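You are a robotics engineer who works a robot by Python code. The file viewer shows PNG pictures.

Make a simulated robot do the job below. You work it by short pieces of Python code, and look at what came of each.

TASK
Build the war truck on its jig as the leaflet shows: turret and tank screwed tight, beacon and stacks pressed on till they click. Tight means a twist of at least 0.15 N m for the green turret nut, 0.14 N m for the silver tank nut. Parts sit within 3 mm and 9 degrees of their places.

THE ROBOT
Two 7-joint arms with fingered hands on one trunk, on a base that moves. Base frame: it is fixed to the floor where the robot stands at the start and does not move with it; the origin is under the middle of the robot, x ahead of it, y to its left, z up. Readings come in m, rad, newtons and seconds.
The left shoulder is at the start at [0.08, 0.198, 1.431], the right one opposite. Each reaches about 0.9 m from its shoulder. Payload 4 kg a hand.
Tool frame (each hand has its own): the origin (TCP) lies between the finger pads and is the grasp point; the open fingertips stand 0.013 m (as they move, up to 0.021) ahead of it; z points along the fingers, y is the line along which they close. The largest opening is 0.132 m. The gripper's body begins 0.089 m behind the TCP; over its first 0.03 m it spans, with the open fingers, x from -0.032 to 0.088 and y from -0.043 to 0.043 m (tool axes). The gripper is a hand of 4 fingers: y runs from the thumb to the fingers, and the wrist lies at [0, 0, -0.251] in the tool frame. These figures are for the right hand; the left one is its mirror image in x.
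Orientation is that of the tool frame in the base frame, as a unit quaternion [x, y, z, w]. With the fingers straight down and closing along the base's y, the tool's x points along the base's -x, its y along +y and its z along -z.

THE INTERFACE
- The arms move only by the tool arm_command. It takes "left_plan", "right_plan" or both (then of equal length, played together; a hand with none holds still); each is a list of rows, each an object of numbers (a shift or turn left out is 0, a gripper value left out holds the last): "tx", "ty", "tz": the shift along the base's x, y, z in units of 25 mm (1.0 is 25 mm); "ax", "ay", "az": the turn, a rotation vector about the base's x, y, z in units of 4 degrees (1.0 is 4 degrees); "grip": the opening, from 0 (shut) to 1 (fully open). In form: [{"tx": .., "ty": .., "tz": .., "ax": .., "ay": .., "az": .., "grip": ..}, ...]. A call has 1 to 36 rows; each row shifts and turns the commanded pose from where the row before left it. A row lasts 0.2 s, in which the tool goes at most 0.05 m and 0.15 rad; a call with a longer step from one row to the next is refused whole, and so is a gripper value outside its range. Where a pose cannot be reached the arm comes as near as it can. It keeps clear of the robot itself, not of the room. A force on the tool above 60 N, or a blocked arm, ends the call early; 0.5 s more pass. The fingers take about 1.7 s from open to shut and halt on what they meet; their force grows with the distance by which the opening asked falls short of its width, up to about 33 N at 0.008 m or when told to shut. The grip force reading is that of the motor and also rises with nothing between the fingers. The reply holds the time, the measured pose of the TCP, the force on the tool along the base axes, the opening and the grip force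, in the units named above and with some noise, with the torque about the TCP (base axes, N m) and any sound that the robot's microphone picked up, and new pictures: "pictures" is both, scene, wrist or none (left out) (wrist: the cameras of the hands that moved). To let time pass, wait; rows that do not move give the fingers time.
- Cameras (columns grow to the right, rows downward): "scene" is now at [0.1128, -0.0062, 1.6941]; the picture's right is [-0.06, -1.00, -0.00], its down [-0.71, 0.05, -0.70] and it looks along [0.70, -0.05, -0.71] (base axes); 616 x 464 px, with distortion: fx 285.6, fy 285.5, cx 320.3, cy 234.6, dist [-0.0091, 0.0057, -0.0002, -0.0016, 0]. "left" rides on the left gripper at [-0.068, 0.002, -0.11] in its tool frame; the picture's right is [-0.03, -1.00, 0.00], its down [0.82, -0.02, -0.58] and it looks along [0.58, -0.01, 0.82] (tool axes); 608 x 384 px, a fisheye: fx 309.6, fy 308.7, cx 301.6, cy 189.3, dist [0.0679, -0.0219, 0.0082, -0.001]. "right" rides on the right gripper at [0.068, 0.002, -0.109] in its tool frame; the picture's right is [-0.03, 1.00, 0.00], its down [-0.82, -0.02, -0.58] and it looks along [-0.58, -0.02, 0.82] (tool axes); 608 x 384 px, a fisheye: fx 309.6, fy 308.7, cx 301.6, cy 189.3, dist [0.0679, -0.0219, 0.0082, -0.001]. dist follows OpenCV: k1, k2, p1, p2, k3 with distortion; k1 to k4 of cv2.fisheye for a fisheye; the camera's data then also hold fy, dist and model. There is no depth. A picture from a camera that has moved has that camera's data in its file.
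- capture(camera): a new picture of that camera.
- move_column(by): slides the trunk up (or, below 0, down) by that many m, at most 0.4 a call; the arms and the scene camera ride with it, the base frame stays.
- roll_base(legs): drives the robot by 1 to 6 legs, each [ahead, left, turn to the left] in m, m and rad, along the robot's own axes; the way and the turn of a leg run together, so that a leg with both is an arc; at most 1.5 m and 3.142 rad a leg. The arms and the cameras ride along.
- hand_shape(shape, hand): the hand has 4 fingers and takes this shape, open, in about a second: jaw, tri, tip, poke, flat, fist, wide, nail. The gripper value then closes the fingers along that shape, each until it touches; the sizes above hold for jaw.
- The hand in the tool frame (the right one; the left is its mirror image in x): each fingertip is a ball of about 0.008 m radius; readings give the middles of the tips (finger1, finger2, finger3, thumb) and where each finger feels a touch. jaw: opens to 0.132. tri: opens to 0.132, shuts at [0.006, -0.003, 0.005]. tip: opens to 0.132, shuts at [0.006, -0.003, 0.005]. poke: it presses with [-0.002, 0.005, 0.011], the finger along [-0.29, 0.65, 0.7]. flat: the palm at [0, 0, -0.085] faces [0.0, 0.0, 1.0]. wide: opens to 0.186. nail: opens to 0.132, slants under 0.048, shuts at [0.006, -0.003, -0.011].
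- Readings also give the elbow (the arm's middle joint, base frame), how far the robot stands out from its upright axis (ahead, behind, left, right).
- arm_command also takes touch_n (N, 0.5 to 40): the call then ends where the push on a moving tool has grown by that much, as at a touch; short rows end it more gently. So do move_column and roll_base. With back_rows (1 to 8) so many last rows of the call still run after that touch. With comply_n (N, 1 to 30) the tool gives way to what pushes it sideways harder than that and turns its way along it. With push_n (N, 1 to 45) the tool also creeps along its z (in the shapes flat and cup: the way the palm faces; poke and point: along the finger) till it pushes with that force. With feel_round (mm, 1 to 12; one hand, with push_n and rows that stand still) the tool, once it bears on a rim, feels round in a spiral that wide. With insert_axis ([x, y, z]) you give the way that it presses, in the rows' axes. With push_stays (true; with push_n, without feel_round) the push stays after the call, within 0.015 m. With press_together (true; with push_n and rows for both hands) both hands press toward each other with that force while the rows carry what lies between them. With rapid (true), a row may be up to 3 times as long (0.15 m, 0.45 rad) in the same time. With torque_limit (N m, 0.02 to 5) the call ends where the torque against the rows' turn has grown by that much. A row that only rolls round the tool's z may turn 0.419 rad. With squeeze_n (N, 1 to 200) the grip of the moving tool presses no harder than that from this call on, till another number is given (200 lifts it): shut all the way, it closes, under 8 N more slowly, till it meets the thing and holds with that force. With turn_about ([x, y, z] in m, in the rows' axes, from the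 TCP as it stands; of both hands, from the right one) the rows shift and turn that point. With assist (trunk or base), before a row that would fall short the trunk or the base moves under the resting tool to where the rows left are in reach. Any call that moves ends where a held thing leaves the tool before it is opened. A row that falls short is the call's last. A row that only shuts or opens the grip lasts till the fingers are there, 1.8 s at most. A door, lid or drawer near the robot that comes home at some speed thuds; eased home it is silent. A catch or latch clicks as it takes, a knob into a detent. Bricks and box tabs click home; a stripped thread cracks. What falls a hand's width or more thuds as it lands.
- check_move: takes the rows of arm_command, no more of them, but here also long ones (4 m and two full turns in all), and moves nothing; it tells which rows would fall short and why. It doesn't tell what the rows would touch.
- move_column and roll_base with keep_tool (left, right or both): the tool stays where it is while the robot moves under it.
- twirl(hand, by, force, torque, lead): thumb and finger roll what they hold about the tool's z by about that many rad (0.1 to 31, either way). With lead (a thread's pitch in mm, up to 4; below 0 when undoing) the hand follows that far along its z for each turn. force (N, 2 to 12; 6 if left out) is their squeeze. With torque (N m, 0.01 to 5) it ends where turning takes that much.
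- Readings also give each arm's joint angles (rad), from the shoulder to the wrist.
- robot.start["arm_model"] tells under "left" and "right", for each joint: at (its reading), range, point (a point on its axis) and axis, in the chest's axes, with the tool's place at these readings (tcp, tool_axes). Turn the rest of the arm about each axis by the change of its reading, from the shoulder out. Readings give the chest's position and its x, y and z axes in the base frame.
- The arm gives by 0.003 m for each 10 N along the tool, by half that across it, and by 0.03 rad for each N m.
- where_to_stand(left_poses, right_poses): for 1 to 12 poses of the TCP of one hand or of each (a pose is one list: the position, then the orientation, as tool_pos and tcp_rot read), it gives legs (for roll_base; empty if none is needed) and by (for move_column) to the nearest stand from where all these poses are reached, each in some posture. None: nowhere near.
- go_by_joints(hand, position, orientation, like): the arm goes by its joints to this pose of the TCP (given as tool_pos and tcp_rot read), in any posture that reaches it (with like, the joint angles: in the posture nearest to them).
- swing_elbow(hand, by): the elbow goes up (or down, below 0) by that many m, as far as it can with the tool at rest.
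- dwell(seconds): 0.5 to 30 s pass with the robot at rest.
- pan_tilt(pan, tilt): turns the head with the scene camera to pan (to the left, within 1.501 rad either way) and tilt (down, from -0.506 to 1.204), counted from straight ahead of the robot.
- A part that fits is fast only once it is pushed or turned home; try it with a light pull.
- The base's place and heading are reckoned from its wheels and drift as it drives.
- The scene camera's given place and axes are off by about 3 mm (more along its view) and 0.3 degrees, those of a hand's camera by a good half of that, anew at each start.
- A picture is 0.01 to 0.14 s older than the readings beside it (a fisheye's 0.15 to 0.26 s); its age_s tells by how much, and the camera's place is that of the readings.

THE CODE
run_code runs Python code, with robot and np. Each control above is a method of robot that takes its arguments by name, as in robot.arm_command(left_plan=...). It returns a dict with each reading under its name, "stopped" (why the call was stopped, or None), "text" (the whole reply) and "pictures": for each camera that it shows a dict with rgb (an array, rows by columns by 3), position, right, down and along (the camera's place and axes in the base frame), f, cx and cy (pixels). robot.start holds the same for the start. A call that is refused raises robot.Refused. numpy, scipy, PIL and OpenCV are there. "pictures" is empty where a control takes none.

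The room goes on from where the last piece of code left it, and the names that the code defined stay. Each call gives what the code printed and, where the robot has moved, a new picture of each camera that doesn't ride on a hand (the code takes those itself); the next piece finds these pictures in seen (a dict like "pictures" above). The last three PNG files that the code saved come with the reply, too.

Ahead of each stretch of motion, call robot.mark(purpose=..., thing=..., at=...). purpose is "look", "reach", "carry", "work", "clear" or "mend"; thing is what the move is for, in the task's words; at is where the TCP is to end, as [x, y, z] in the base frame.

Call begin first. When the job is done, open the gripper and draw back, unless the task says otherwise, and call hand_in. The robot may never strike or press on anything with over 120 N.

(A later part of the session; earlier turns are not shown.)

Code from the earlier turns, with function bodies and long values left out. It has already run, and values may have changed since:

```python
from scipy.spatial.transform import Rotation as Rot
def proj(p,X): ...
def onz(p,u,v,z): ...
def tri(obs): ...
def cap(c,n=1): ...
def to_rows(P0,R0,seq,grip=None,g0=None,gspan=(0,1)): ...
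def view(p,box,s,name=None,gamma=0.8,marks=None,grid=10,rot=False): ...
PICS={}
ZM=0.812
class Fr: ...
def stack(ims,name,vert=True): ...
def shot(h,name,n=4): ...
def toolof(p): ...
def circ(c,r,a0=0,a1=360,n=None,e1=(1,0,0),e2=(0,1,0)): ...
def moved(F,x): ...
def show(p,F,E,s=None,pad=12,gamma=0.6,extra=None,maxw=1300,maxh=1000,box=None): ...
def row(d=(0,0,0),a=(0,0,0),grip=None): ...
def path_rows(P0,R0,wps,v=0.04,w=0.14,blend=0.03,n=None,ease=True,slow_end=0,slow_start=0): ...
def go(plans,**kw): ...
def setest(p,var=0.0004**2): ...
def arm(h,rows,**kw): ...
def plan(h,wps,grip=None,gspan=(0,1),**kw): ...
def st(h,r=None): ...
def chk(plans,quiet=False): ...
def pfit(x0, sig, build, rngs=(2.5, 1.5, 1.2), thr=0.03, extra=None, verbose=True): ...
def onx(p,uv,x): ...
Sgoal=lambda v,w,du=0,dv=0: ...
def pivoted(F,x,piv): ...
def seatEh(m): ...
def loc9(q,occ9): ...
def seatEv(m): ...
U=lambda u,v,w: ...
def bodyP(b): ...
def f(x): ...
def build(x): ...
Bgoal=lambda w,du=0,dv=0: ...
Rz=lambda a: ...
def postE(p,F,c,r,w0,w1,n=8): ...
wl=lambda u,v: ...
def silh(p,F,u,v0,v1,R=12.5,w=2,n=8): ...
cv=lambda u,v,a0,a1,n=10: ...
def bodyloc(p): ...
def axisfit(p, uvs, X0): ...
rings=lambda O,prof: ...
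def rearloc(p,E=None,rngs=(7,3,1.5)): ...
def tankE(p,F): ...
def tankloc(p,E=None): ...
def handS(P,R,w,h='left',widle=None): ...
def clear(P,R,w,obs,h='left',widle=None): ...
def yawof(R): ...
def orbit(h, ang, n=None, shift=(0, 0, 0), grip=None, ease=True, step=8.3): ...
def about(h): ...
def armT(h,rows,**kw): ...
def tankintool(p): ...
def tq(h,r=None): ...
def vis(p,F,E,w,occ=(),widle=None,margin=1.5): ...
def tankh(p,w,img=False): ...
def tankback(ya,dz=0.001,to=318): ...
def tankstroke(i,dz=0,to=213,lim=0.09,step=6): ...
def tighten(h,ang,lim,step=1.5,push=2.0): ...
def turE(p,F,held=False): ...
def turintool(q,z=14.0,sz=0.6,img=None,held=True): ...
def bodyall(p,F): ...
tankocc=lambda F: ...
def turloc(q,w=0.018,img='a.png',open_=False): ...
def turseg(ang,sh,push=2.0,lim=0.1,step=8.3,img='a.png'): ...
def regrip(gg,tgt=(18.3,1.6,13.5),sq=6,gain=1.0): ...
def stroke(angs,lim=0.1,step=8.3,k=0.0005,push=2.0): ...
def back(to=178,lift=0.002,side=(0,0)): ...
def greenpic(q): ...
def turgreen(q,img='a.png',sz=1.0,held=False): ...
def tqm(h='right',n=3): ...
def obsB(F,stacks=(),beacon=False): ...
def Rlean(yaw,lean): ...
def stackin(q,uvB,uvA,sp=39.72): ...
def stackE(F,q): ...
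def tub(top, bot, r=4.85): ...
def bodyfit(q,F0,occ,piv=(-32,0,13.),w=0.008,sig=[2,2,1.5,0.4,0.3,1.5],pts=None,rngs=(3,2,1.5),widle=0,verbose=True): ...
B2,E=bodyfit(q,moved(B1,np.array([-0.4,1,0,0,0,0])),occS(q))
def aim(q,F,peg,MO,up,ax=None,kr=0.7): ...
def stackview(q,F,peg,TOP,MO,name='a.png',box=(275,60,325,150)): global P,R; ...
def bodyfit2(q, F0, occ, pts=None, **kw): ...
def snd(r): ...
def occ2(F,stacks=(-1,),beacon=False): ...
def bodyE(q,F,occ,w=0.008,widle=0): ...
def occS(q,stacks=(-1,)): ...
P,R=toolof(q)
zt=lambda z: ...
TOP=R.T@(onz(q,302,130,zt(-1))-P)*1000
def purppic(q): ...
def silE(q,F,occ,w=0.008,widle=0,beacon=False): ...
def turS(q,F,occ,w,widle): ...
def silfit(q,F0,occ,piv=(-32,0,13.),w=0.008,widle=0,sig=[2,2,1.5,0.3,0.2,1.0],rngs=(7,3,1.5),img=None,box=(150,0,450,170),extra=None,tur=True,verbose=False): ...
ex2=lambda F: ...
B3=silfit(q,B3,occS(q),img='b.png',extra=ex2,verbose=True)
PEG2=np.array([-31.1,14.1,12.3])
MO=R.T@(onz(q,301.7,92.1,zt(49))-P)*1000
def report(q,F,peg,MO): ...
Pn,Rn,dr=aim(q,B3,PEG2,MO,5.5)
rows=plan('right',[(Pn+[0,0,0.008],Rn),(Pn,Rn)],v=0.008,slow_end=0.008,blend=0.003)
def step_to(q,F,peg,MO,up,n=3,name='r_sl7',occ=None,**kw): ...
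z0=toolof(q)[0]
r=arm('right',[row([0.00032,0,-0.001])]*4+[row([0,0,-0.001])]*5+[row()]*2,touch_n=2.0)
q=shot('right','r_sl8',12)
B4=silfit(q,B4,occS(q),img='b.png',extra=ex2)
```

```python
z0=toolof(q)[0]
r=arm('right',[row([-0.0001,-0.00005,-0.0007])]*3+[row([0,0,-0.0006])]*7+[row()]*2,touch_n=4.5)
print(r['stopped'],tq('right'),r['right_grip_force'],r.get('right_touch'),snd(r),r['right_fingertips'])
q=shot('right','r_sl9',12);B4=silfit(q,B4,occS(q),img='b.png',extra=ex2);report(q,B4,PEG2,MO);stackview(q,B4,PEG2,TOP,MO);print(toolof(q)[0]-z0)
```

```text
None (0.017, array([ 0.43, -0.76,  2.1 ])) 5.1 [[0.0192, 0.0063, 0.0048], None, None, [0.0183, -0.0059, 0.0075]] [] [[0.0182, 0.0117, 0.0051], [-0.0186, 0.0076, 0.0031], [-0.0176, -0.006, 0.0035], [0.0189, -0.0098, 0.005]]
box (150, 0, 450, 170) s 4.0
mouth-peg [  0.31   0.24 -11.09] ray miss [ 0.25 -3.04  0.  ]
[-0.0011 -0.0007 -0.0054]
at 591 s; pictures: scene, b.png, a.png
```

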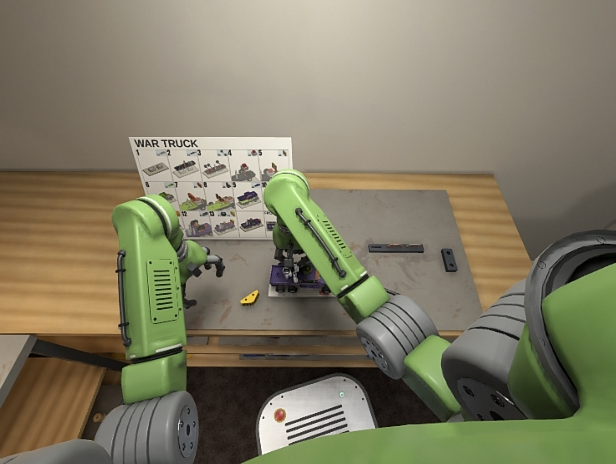

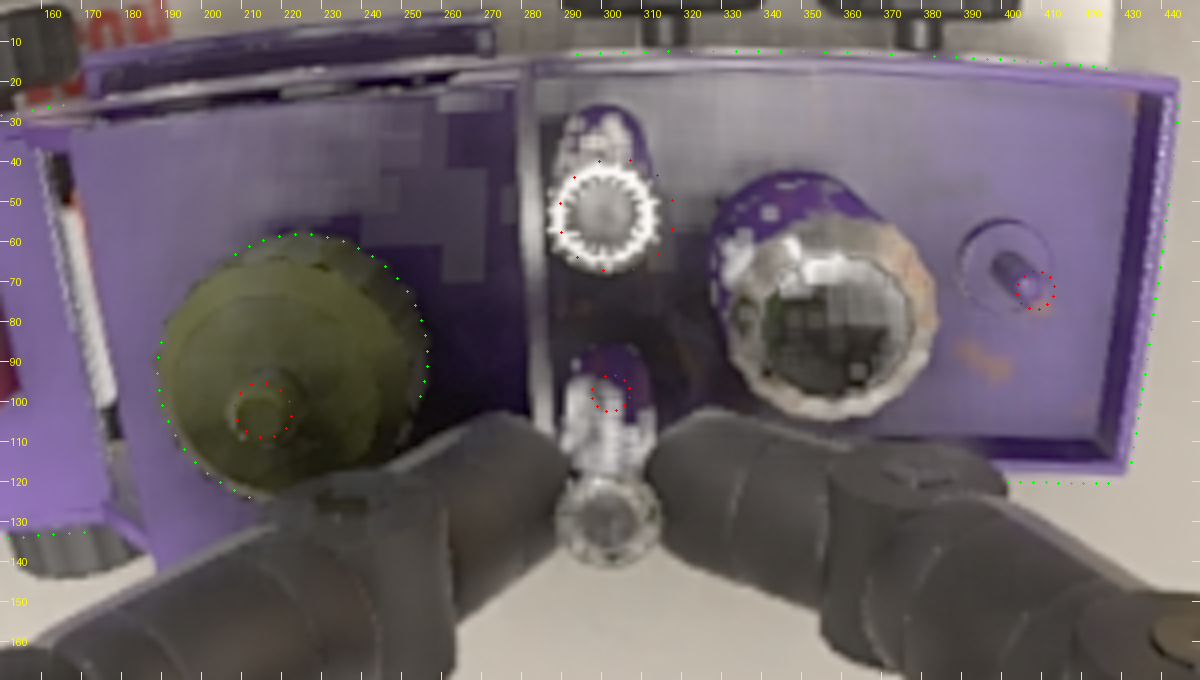

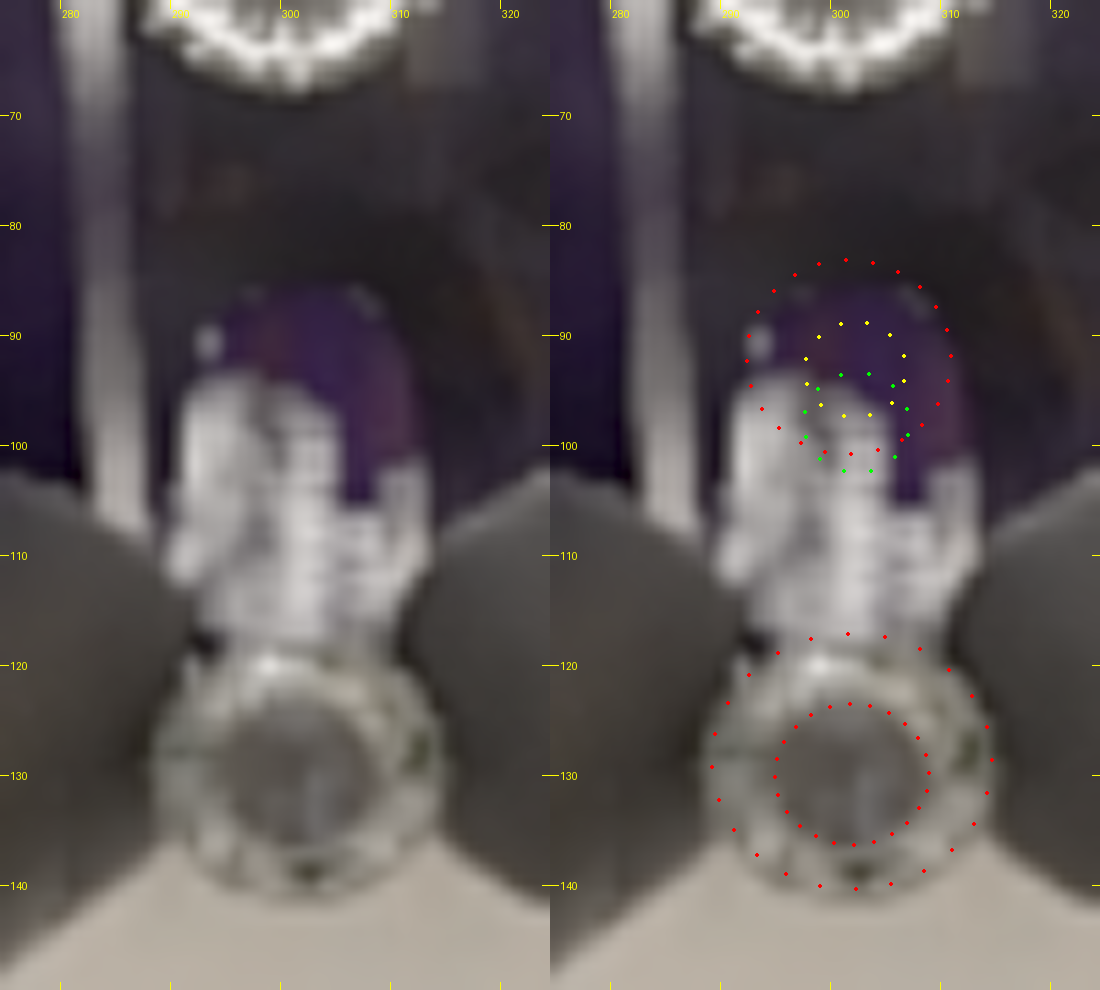

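```python
z0=toolof(q)[0]
G=0.017/0.132
r=arm('right',[row([0,0,0.0008],grip=G),row(grip=G),row([0,0,0.003]),row([0.0002,0,0.007]),row([0.0002,0,0.006]),row([0,0,0.002]),row(),row()],squeeze_n=8)
print(r['stopped'],tq('right'),r['right_grip_force'],r.get('right_touch'),snd(r),r['right_fingertips'])
q=shot('right','r_sl10',12);B4=silfit(q,B4,occ2(B4,(-1,1)),w=0.017,widle=None,img='b.png',extra=ex2);print(toolof(q)[0]-z0)
view(q,(265,20,335,140),8,'a.png',0.55)
P,R=toolof(q);print('ball',B4.l(P+R@np.array([0.018,0.0015,0.005])))
```

```text
None (0.003, array([ 0.  , -0.38,  0.12])) 0.0 None [] [[0.0179, 0.0165, 0.0054], [-0.0169, 0.0156, 0.0049], [-0.0181, -0.0162, 0.0052], [0.0178, -0.0163, 0.0066]]
box (150, 0, 450, 170) s 4.0
[ 0.001  -0.0002  0.0179]
ball [-29.3087  16.0361  61.6718]
at 593 s; pictures: scene, b.png, a.png
```

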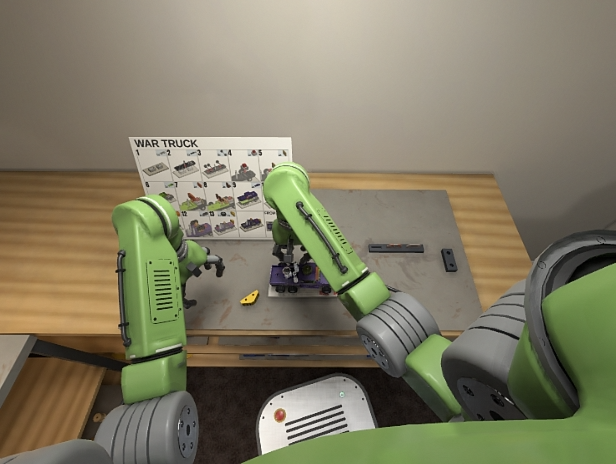

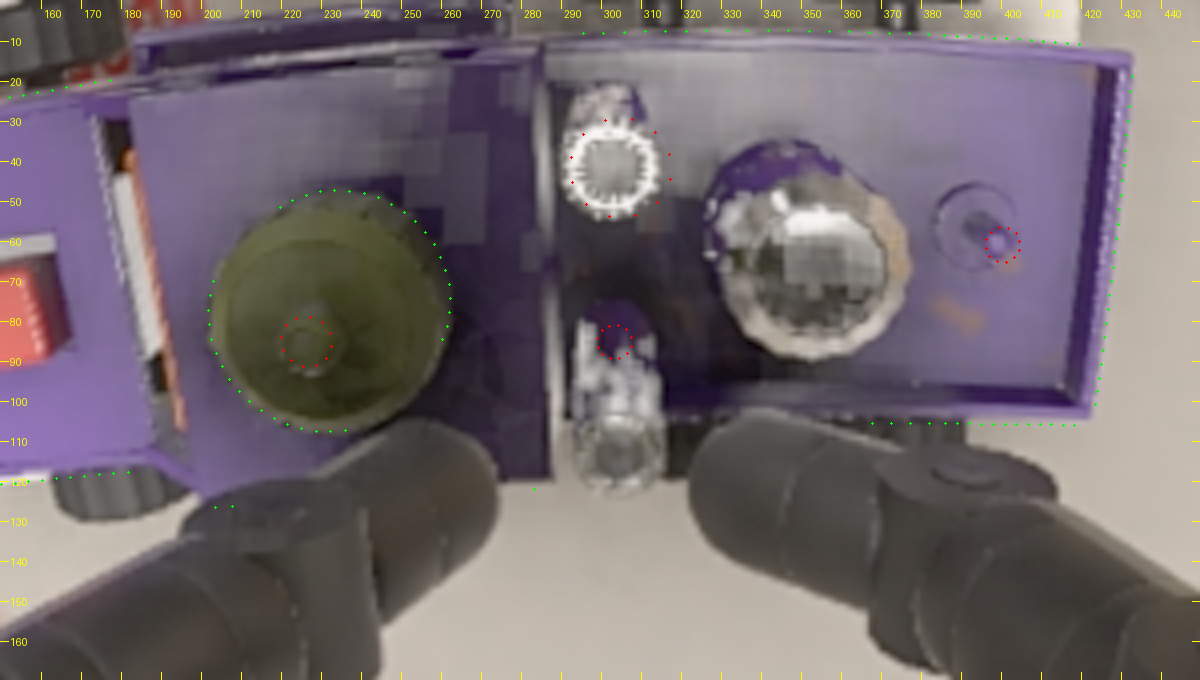

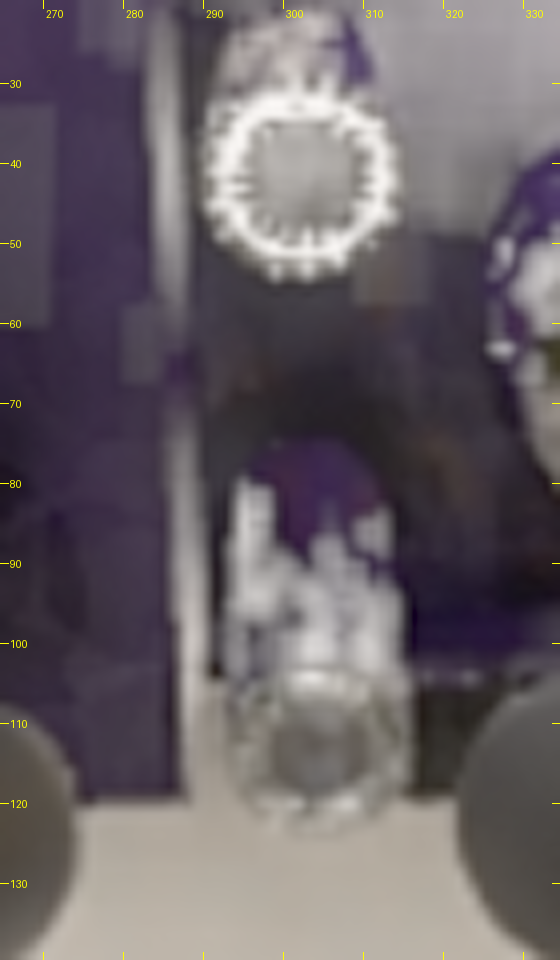

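```python
X=onz(q,304.5,112.7,(P+R@np.array([0,0,0.015]))[2]);g=R.T@(X-P)*1000;print(g)
d=R@np.array([g[0]-18.3,g[1]-1.8,0])/1000
robot.mark(purpose='work',thing='stack',at=[float(x) for x in P+d-[0,0,0.004]])
r=arm('right',[row(d*0.5,grip=0.012/0.132),row(d*0.5),row(grip=0.0)],squeeze_n=8);print(tq('right'),snd(r),r.get('right_touch'))
r=arm('right',[row([0,0,-0.0007])]*12+[row()]*2,touch_n=6)
print(r['stopped'],tq('right'),r['right_grip_force'],r.get('right_touch'),snd(r),r['right_fingertips'])
q=shot('right','r_sl11',12);B4=silfit(q,B4,occ2(B4,(-1,1)),w=0.0,widle=None,img='b.png',extra=ex2)
P,R=toolof(q);print('ball',B4.l(P+R@np.array([0.018,0.0015,0.005])))
```

```text
[18.5585  3.2856 14.9489]
(-0.002, array([-0.7, -0.1, -1.1])) [] None
stopped in row 12 (right hand): the force on the tool changed by as much as was asked; the commanded pose now lies on the row's line, as far along as the tool got (0.002, array([-0.2,  0.7,  2.2])) 8.1 None ['heard: snap'] [[0.0187, 0.0067, 0.0057], [-0.0176, 0.0066, 0.0051], [-0.0178, -0.0045, 0.0057], [0.0187, -0.0037, 0.0055]]
box (150, 0, 450, 170) s 4.0
ball [-31.6285  15.5892  59.06  ]
at 598 s; pictures: scene, b.png
```

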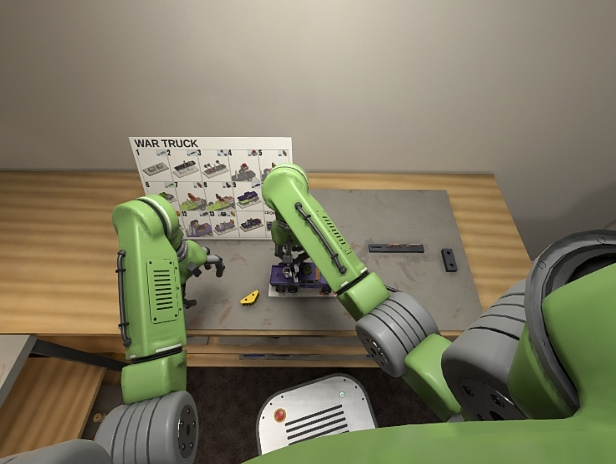

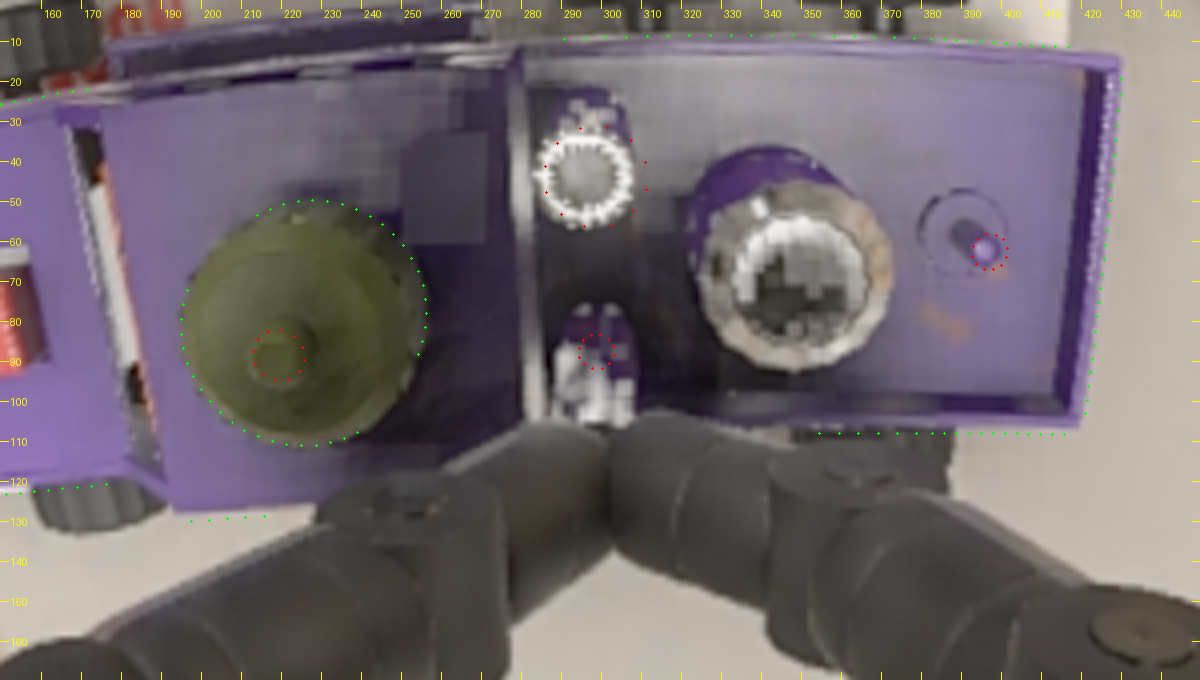

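```python
X=np.array([[0.855,-0.116,0.82]]);c=[]
for k,p in PICS.items():
    if 'hand' in p:
        d=X[0]-p['position'];uv=proj(p,X)[0]
        if d@p['along']>0 and 8<uv[0]<600 and 8<uv[1]<376:
            u,v=uv.astype(int);a=p['rgb'][max(0,v-12):v+12,max(0,u-12):u+12].astype(float)
            n=((a[...,0]>1.35*a[...,1])&(a[...,1]>1.5*a[...,2])&(a[...,0]>70)).sum()
            if n>15: c.append((round(float(np.linalg.norm(d)),3),k,uv.round().tolist(),int(n),p['position'].round(2).tolist()))
c.sort();print(*c[:25],sep='\n')
```

```text
(0.192, 'r_ch3', [218.0, 272.0], 469, [0.81, -0.26, 0.94])
(0.198, 'r_ch2', [223.0, 257.0], 424, [0.81, -0.26, 0.95])
(0.223, 'r_s10', [11.0, 111.0], 302, [0.72, -0.19, 0.98])
(0.249, 'r_ch1', [235.0, 193.0], 263, [0.81, -0.26, 1.02])
(0.276, 'r_s1', [363.0, 288.0], 231, [0.9, -0.34, 0.98])
(0.279, 'r_r2', [566.0, 309.0], 303, [0.68, -0.3, 0.95])
(0.28, 'r_r3', [566.0, 307.0], 311, [0.68, -0.3, 0.95])
(0.285, 'r_r1', [560.0, 291.0], 293, [0.68, -0.29, 0.97])
(0.293, 'r_r4', [555.0, 277.0], 266, [0.68, -0.3, 0.98])
(0.298, 'l_p2', [595.0, 177.0], 319, [0.61, -0.03, 0.98])
(0.305, 'l_p1b', [589.0, 220.0], 300, [0.61, -0.0, 0.96])
(0.305, 'r_p1b', [12.0, 180.0], 252, [0.62, -0.22, 0.98])
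(0.305, 'r_p1c', [13.0, 179.0], 252, [0.62, -0.22, 0.98])
(0.309, 'r_t9', [595.0, 90.0], 245, [0.62, -0.08, 1.02])
(0.31, 'r_p1', [19.0, 177.0], 230, [0.62, -0.22, 0.99])
(0.312, 'l_p1', [579.0, 210.0], 286, [0.61, 0.0, 0.98])
(0.314, 'r_t8', [581.0, 126.0], 226, [0.61, -0.07, 1.01])
(0.319, 'r_p3', [573.0, 102.0], 222, [0.61, -0.06, 1.02])
(0.32, 'r_t7', [560.0, 165.0], 221, [0.6, -0.08, 1.01])
(0.321, 'r_s19', [294.0, 315.0], 185, [0.58, -0.12, 0.99])
(0.323, 'r_s18', [294.0, 311.0], 178, [0.58, -0.12, 1.0])
(0.324, 'r_s15', [302.0, 309.0], 184, [0.58, -0.12, 0.99])
(0.324, 'r_s16', [300.0, 308.0], 168, [0.58, -0.12, 0.99])
(0.325, 'r_s14', [299.0, 307.0], 176, [0.58, -0.11, 1.0])
(0.325, 'r_s17', [300.0, 308.0], 175, [0.58, -0.12, 1.0])
at 598 s; pictures: none, as the robot has not moved
```

```python
stack([view(PICS['r_ch1'],(0,0,608,384),1.6,None,0.7,grid=20),view(PICS['r_s1'],(0,0,608,384),1.6,None,0.7,grid=20)],'a.png')
stack([view(PICS['r_ch3'],(195,250,245,300),12,None,0.7),view(PICS['r_s1'],(338,263,388,313),12,None,0.7),view(PICS['r_s19'],(269,290,319,340),12,None,0.7)],'b.png',vert=False)
view(PICS['r_s19'],(150,180,608,384),3,'c.png',0.7,grid=20)
```

```text
at 598 s; pictures: a.png, b.png, c.png
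```

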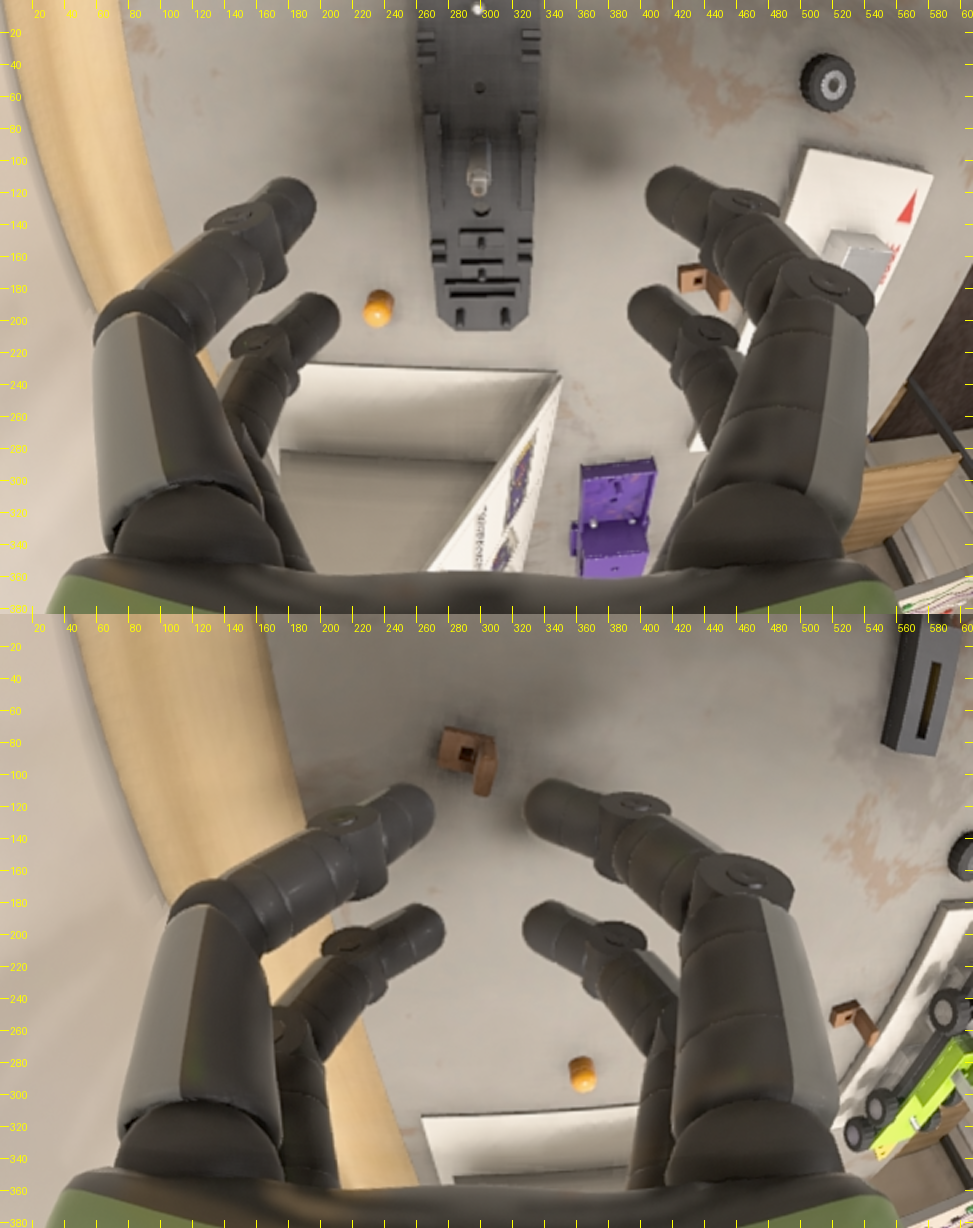

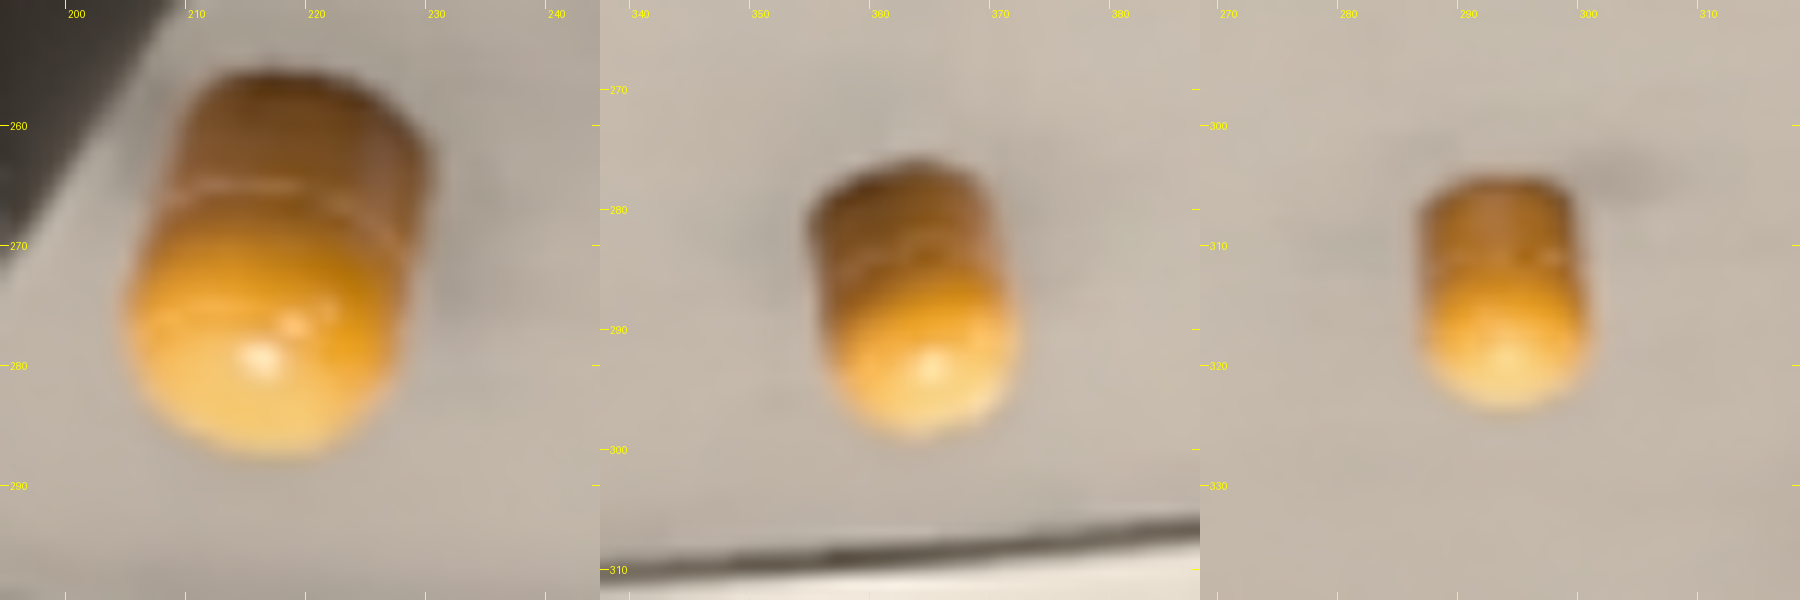

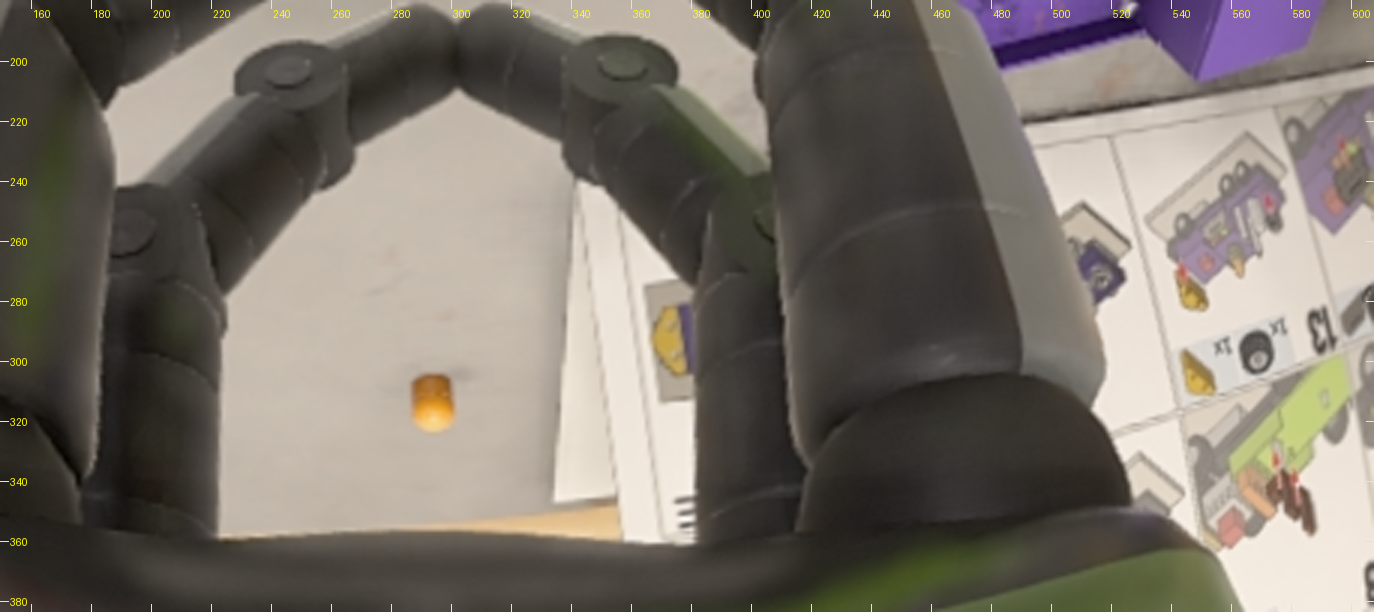

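```python
def orangepic(q):
    a=q['rgb'].astype(float);g=(a[...,0]-a[...,2])/(a.sum(2)/3+25)
    q2={k:v for k,v in q.items() if k not in('log','sq')};q2['rgb']=np.repeat(np.clip(40+g*200,5,250)[...,None],3,2);return q2
def beaE(p,F,r,h1,h2,r2,sides=True):
    d=F.l(p['position'])[:2];a=np.degrees(np.arctan2(d[1],d[0]))
    E=[circ((0,0,0),r,a-70,a+70,n=14),circ((0,0,h2),r2,a+135,a+225,n=10)]
    if sides: E.append(postE(p,F,(0,0),r,1.5,h1,6))
    return np.vstack(E)
ks=['r_ch3','r_s1','r_s19','r_r2'];qs=[orangepic(PICS[k]) for k in ks]
def build(x):
    out=[]
    for i,p in enumerate(qs):
        F=Fr(np.array([0.855+x[4+2*i]/1000,-0.116+x[5+2*i]/1000,ZM]),0);out.append((p,F,beaE(p,F,x[0],x[1],x[2],x[3])))
    return out
x=pfit([7,12,17,4.5]+[0]*8,[1,0.1,2,1]+[4]*8,build,rngs=(7,4,2,1.5))
stack([show(PICS[k],F,E,s=10,pad=8) for k,(p,F,E) in zip(ks,build(x))],'a.png',vert=False)
s=cap('scene',6);s0=robot.start['pictures']['scene']
stack([view(s,(270,125,320,250),7,None),view(s0,(200,100,360,300),4,None)],'b.png',vert=False)
pc=PICS['r_ch1'];print(onz(pc,349,234,ZM+0.003),onz(PICS['r_s1'],263,313,ZM+0.003))
```

```text
x [ 6.5  12.   15.36  4.4   0.12 -0.28 -0.92  0.62 -1.96 -0.09 -3.2  -1.18] 
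sd [0.08 0.1  0.48 0.69 0.11 0.18 0.15 0.24 0.3  0.18 0.22 0.22] ['36/36 med 0.12', '36/36 med 0.11', '36/36 med 0.13', '36/36 med 0.13']
box (197, 247, 237, 295) s 10.0
box (347, 268, 379, 306) s 10.0
box (279, 296, 308, 331) s 10.0
box (548, 285, 584, 326) s 10.0
[ 0.7565 -0.0746  0.8158] [ 0.9464 -0.0707  0.8158]
at 598 s; pictures: a.png, b.png
```

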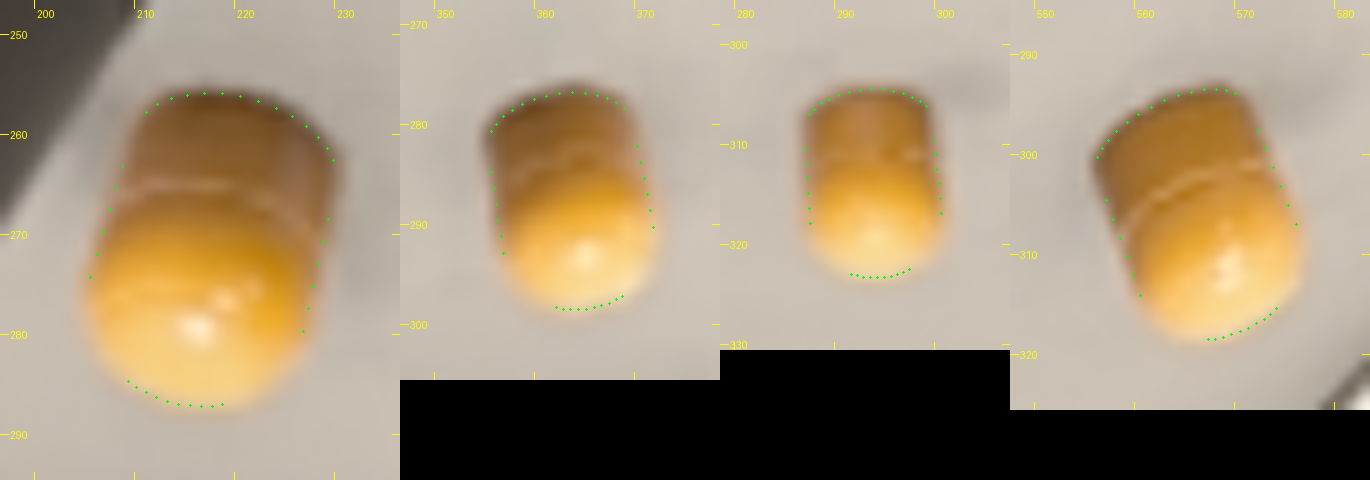

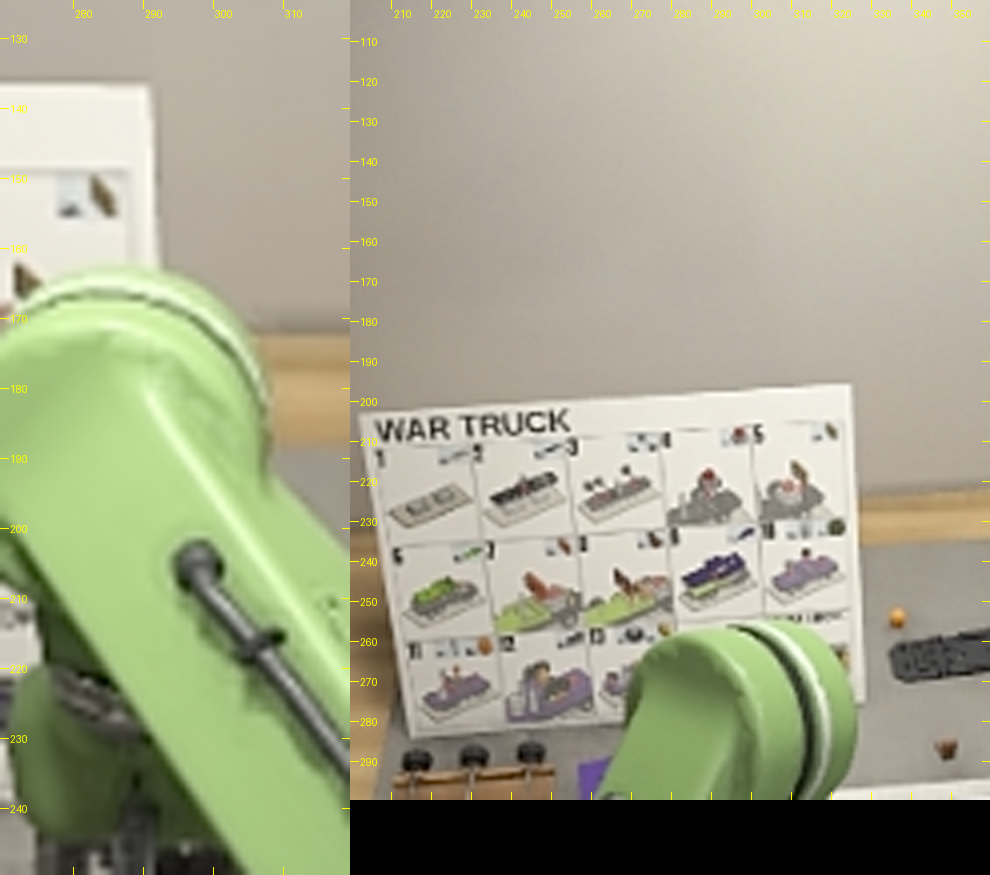

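```python
X,res=tri([(s,290.8,136.7),(s0,324.5,195.7)]);print(X,res)
LT=X;LF=np.array([0.7565,-0.0746,0.8158])
BE=np.array([0.8540,-0.1160,ZM])
def handbig(P,R,w,widle=None):
    C,rad=handS(P,R,w,'right',widle);out=[]
    for z in np.arange(-95,-255,-10.):
        for x in(-12,12):
            for y in(-22,22): out.append((x,y,z,24))
    for z in(-105,-120):
        for x in(45,68): out.append((x,0,z,24))
    out=np.array(out,float);return np.vstack([C,P+out[:,:3]@R.T/1000]),np.r_[rad,out[:,3]]
def leafclear(P,R,w,widle=None):
    C,rad=handbig(P,R,w,widle);e=(LT-LF);L=np.linalg.norm(e);e=e/L;yv=np.array([-0.02,1,0.]);yv-=e*(yv@e);yv/=np.linalg.norm(yv);n=np.cross(e,yv)
    D=C-LF;a=D@e;b=D@yv;c=D@n
    d=np.sqrt(np.maximum(0,np.maximum(-a,a-L))**2+np.maximum(0,-b)**2+c**2)*1000-rad-2
    db=np.sqrt(np.maximum(0,-0.0735-C[:,1])**2+np.maximum(0,C[:,2]-0.817)**2)*1000-rad
    return round(d.min(),1),round(db.min(),1),round(((C[:,2]-ZM)*1000-rad).min(),1)
for yaw,lean,roll in[(2,0,0),(92,0,0),(92,-15,0),(60,0,0),(45,0,0),(45,-15,0),(2,0,10),(2,0,-10),(92,-20,0),(70,-20,0),(135,0,0)]:
    R=Rlean(yaw,lean)@Rot.from_euler('x',roll,degrees=True).as_matrix();P=BE+[0,0,0.0085]-R@np.array([0.018,0.001,0.005])
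    print(yaw,lean,roll,leafclear(P,R,0.024),R[:,2].round(2))
```

```text
[ 0.8916 -0.071   1.0937] [0.0005 0.0005]
2 0 0 (np.float64(-3.2), np.float64(12.7), np.float64(0.5)) [ 0.  0. -1.]
92 0 0 (np.float64(-12.2), np.float64(-0.8), np.float64(0.5)) [ 0.  0. -1.]
92 -15 0 (np.float64(16.6), np.float64(7.4), np.float64(0.5)) [-0.01  0.26 -0.97]
60 0 0 (np.float64(-18.5), np.float64(-3.3), np.float64(0.5)) [ 0.  0. -1.]
45 0 0 (np.float64(-17.8), np.float64(-2.4), np.float64(0.5)) [ 0.  0. -1.]
45 -15 0 (np.float64(7.4), np.float64(6.4), np.float64(0.5)) [ 0.18  0.18 -0.97]
2 0 10 (np.float64(-25.7), np.float64(8.6), np.float64(-2.8)) [ 0.01 -0.17 -0.98]
2 0 -10 (np.float64(28.5), np.float64(15.6), np.float64(-3.1)) [-0.01  0.17 -0.98]
92 -20 0 (np.float64(20.2), np.float64(10.5), np.float64(0.5)) [-0.01  0.34 -0.94]
70 -20 0 (np.float64(14.5), np.float64(9.2), np.float64(0.5)) [ 0.12  0.32 -0.94]
135 0 0 (np.float64(-19.3), np.float64(-3.1), np.float64(0.5)) [ 0.  0. -1.]
at 598 s; pictures: none, as the robot has not moved
```

```python
q=PICS['r_sl11'];setest(q);P,R=toolof(q)
Rb=Rlean(92,-18);HPB=np.array([0.0182,0.001,0.005]);Pg=BE+[0,0,0.0087]-Rb@HPB;Pp=Pg+[0,-0.002,0.014]
wps=[(P+[0,0,0.022],R),(np.array([0.715,-0.16,0.955]),Rlean(45,-8)),(Pp+[-0.03,-0.025,0.05],Rb),(Pp+[0,-0.003,0.012],Rb),(Pp,Rb)]
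seq=path_rows(P,R,wps,slow_start=0.03,slow_end=0.04,blend=0.012)
print([leafclear(a,b,0.026)[0] for a,b in seq])
print([min(clear(a,b,0.026 if i>3 else 0.0,obsB(B2,(-1,1)),'right').values()) for i,(a,b) in enumerate(seq)])
rows=to_rows(P,R,seq,0.026/0.132,gspan=(0.25,1))
print(len(rows),chk({'right':rows}))
```

```text
[np.float64(115.1), np.float64(121.3), np.float64(116.3), np.float64(111.4), np.float64(107.8), np.float64(105.4), np.float64(104.3), np.float64(96.7), np.float64(78.6), np.float64(62.1), np.float64(48.8), np.float64(38.4), np.float64(28.9), np.float64(23.8), np.float64(18.3), np.float64(16.7), np.float64(16.6)]
[8.4, 25.9, 31.5, 38.2, 43.1, 51.3, 59.6, 67.1, 74.9, 83.6, 94.5, 107.5, 121.8, 139.7, 154.9, 157.6, 157.5]
17 every row is in reach
at 598 s; pictures: scene
```

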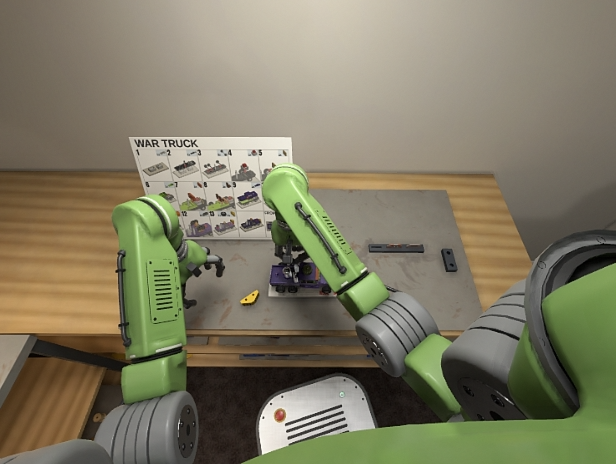

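```python
robot.mark(purpose='clear',thing='stack',at=[float(x) for x in P+[0,0,0.022]])
P1=P+[0,0,0.002]
seq=path_rows(P1,R,wps,slow_start=0.05,slow_end=0.04,blend=0.012)
rows=[row([0,0,0.002])]+to_rows(P1,R,seq,0.026/0.132,gspan=(0.25,1))
print([(round(x['tx']*25,1),round(x['ty']*25,1),round(x['tz']*25,1),round(x['az']*4,1)) for x in rows[:5]])
robot.mark(purpose='reach',thing='beacon',at=[float(x) for x in Pp])
r=go({'right':rows+[row()]*2});st('right');print(snd(r))
q=shot('right','r_be1',8);view(q,(220,40,390,220),5,'a.png',0.7,marks=[(np.array([BE,BE+[0,0,0.0155]]),(255,0,0))])
s=cap('scene',10);PICS['s_13']=s;view(s,(260,250,360,305),12,'b.png')
```

```text
[(0.0, 0.0, 2.0, 0.0), (0.0, 0.0, 2.7, 0.0), (1.0, -1.0, 13.6, 0.7), (11.2, -11.2, 6.2, 7.6), (11.4, -11.4, 2.3, 7.7)]
t 602.5 right [ 0.8548 -0.1002  0.8458] est [ 0.8547 -0.1009  0.8458] yaw 91.6 F [-0.1, 0.6, 0.2] M [0.02, -0.02, -0.01] w 0.0245 gf 0.0 ['stops so far: 1'] []
[]
at 603 s; pictures: scene, a.png, b.png
```

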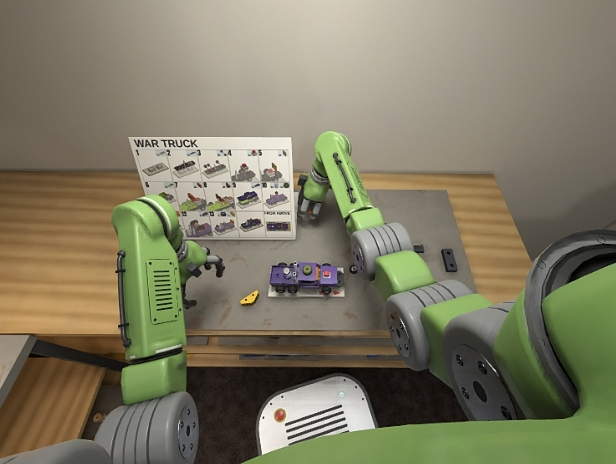

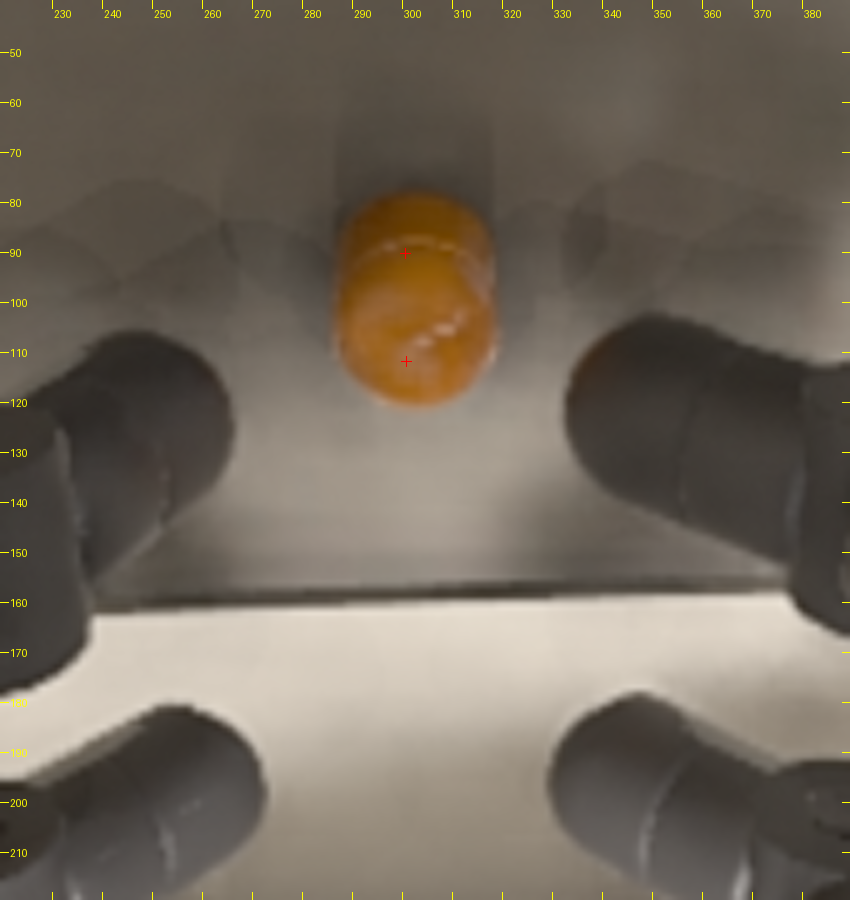

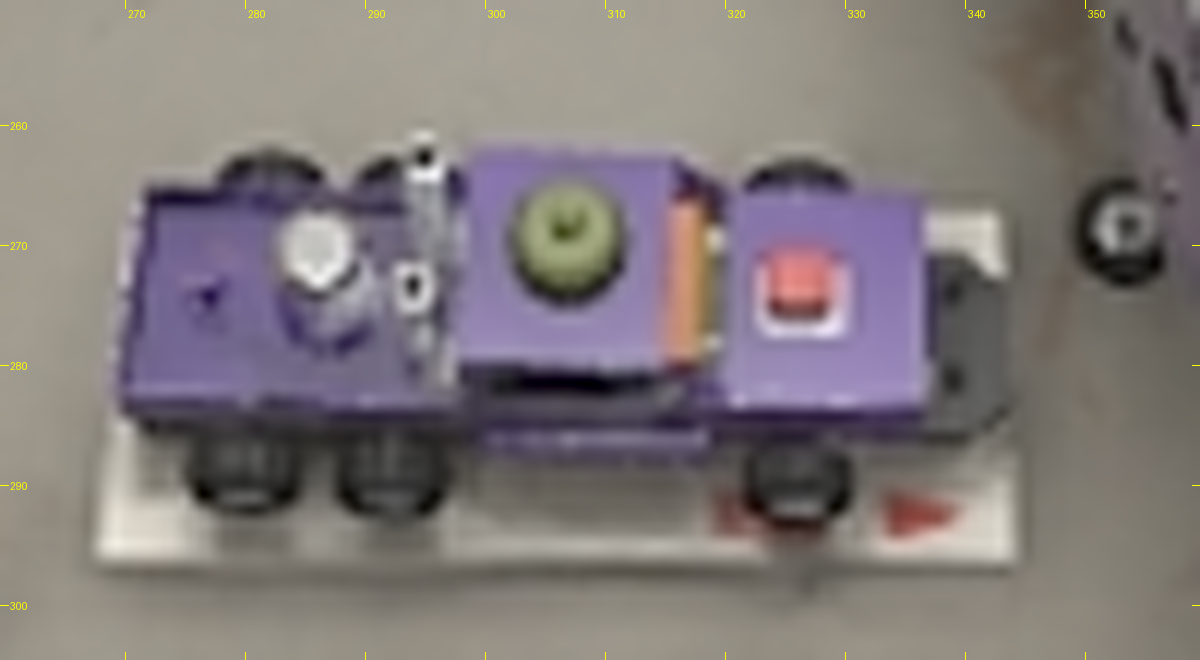

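```python
def beafit(q,O,sz=0.05,r=6.6,h2=15.4,r2=4.4,img='a.png',sides=True,free=False,rngs=(6,3,1.5),tilt=0.01):
    q2=orangepic(q);F0=Fr(np.array(O,float),0)
    def build(x):
        F=moved(F0,np.r_[x[:3],x[6],x[7],0]);return [(q2,F,beaE(q2,F0,x[3],10.5,x[4],x[5],sides))]
    x=pfit([0,0,0,r,h2,r2,0,0],[3,3,sz]+([0.5,1,0.05] if free else [0.01]*3)+[tilt]*2,build,rngs=rngs,verbose=free)
    _,F,E=build(x)[0]
    if img: show(q,F,E,box=(260,60,340,150),s=9,gamma=0.6).save(img)
    return F,x
P,R=toolof(q);F,x=beafit(q,BE,free=True);print(F.O,P)
BR,BH=x[3],x[4]
d=F.O+[0,0,0.0087]-(P+R@HPB);print(d*1000)
```

```text
x [-0.96  0.26  0.    6.86 15.74  4.4  -0.    0.  ] 
sd [0.08 0.18 0.05 0.11 0.24 0.05 0.01 0.01] ['36/36 med 0.11']
box (260, 60, 340, 150) s 9.0
[ 0.853  -0.1157  0.8128] [ 0.8554 -0.101   0.8466]
[ -1.7635   1.0424 -14.6218]
at 603 s; pictures: a.png
```

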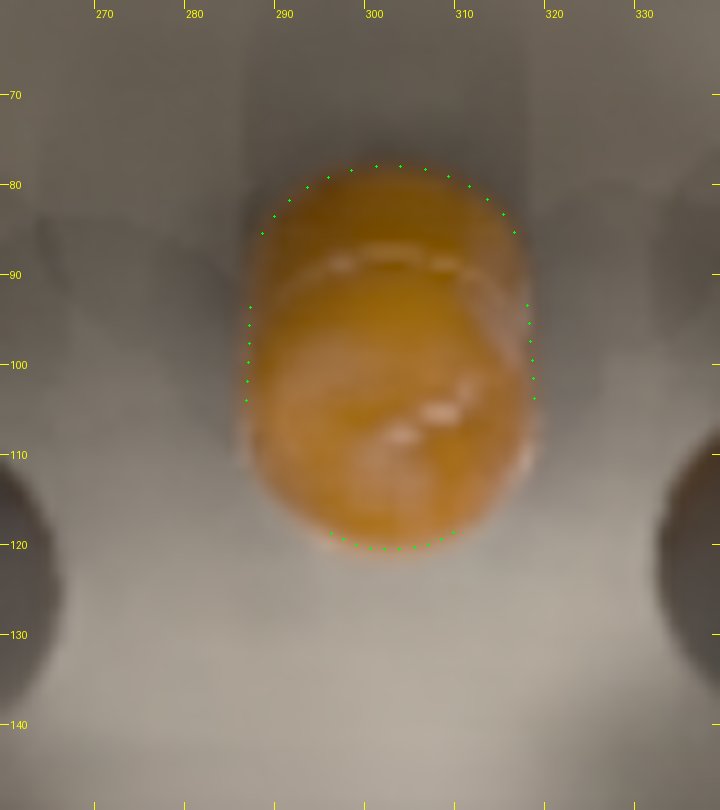

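```python
setest(q)
robot.mark(purpose='reach',thing='beacon',at=[float(v) for v in P+d])
dd=d+[0,0,-0.0015]
rows=[row([dd[0]*.4,dd[1]*.4,-0.003],grip=0.022/0.132),row([dd[0]*.4,dd[1]*.4,-0.004]),row([dd[0]*.2,dd[1]*.2,-0.004])]
rem=dd[2]+0.011;rows+=[row([0,0,rem/5])]*5
r=arm('right',rows+[row()]*2,touch_n=1.2);print(r['stopped'],tq('right'),r.get('right_touch'),r['right_fingertips'])
q=shot('right','r_be2',8);P,R=toolof(q);print(P,'ball z',(P+R@HPB)[2]-ZM)
F,x=beafit(q,F.O,r=BR,h2=BH,sz=1.5);print(F.O,(F.O-(P+R@HPB))*1000)
```

```text
stopped in row 7 (right hand): the force on the tool changed by as much as was asked; the commanded pose now lies on the row's line, as far along as the tool got (-0.007, array([-0.8,  0.1,  0.1])) None [[0.0174, 0.0182, 0.0056], [-0.0184, 0.0178, 0.0051], [-0.0182, -0.0193, 0.0047], [0.0186, -0.0192, 0.0053]]
[ 0.854  -0.101   0.8335] ball z 0.01024775312318682
box (260, 60, 340, 150) s 9.0
[ 0.8538 -0.1167  0.8127] [  0.4228   0.0575 -10.4174]
at 604 s; pictures: scene, a.png
```

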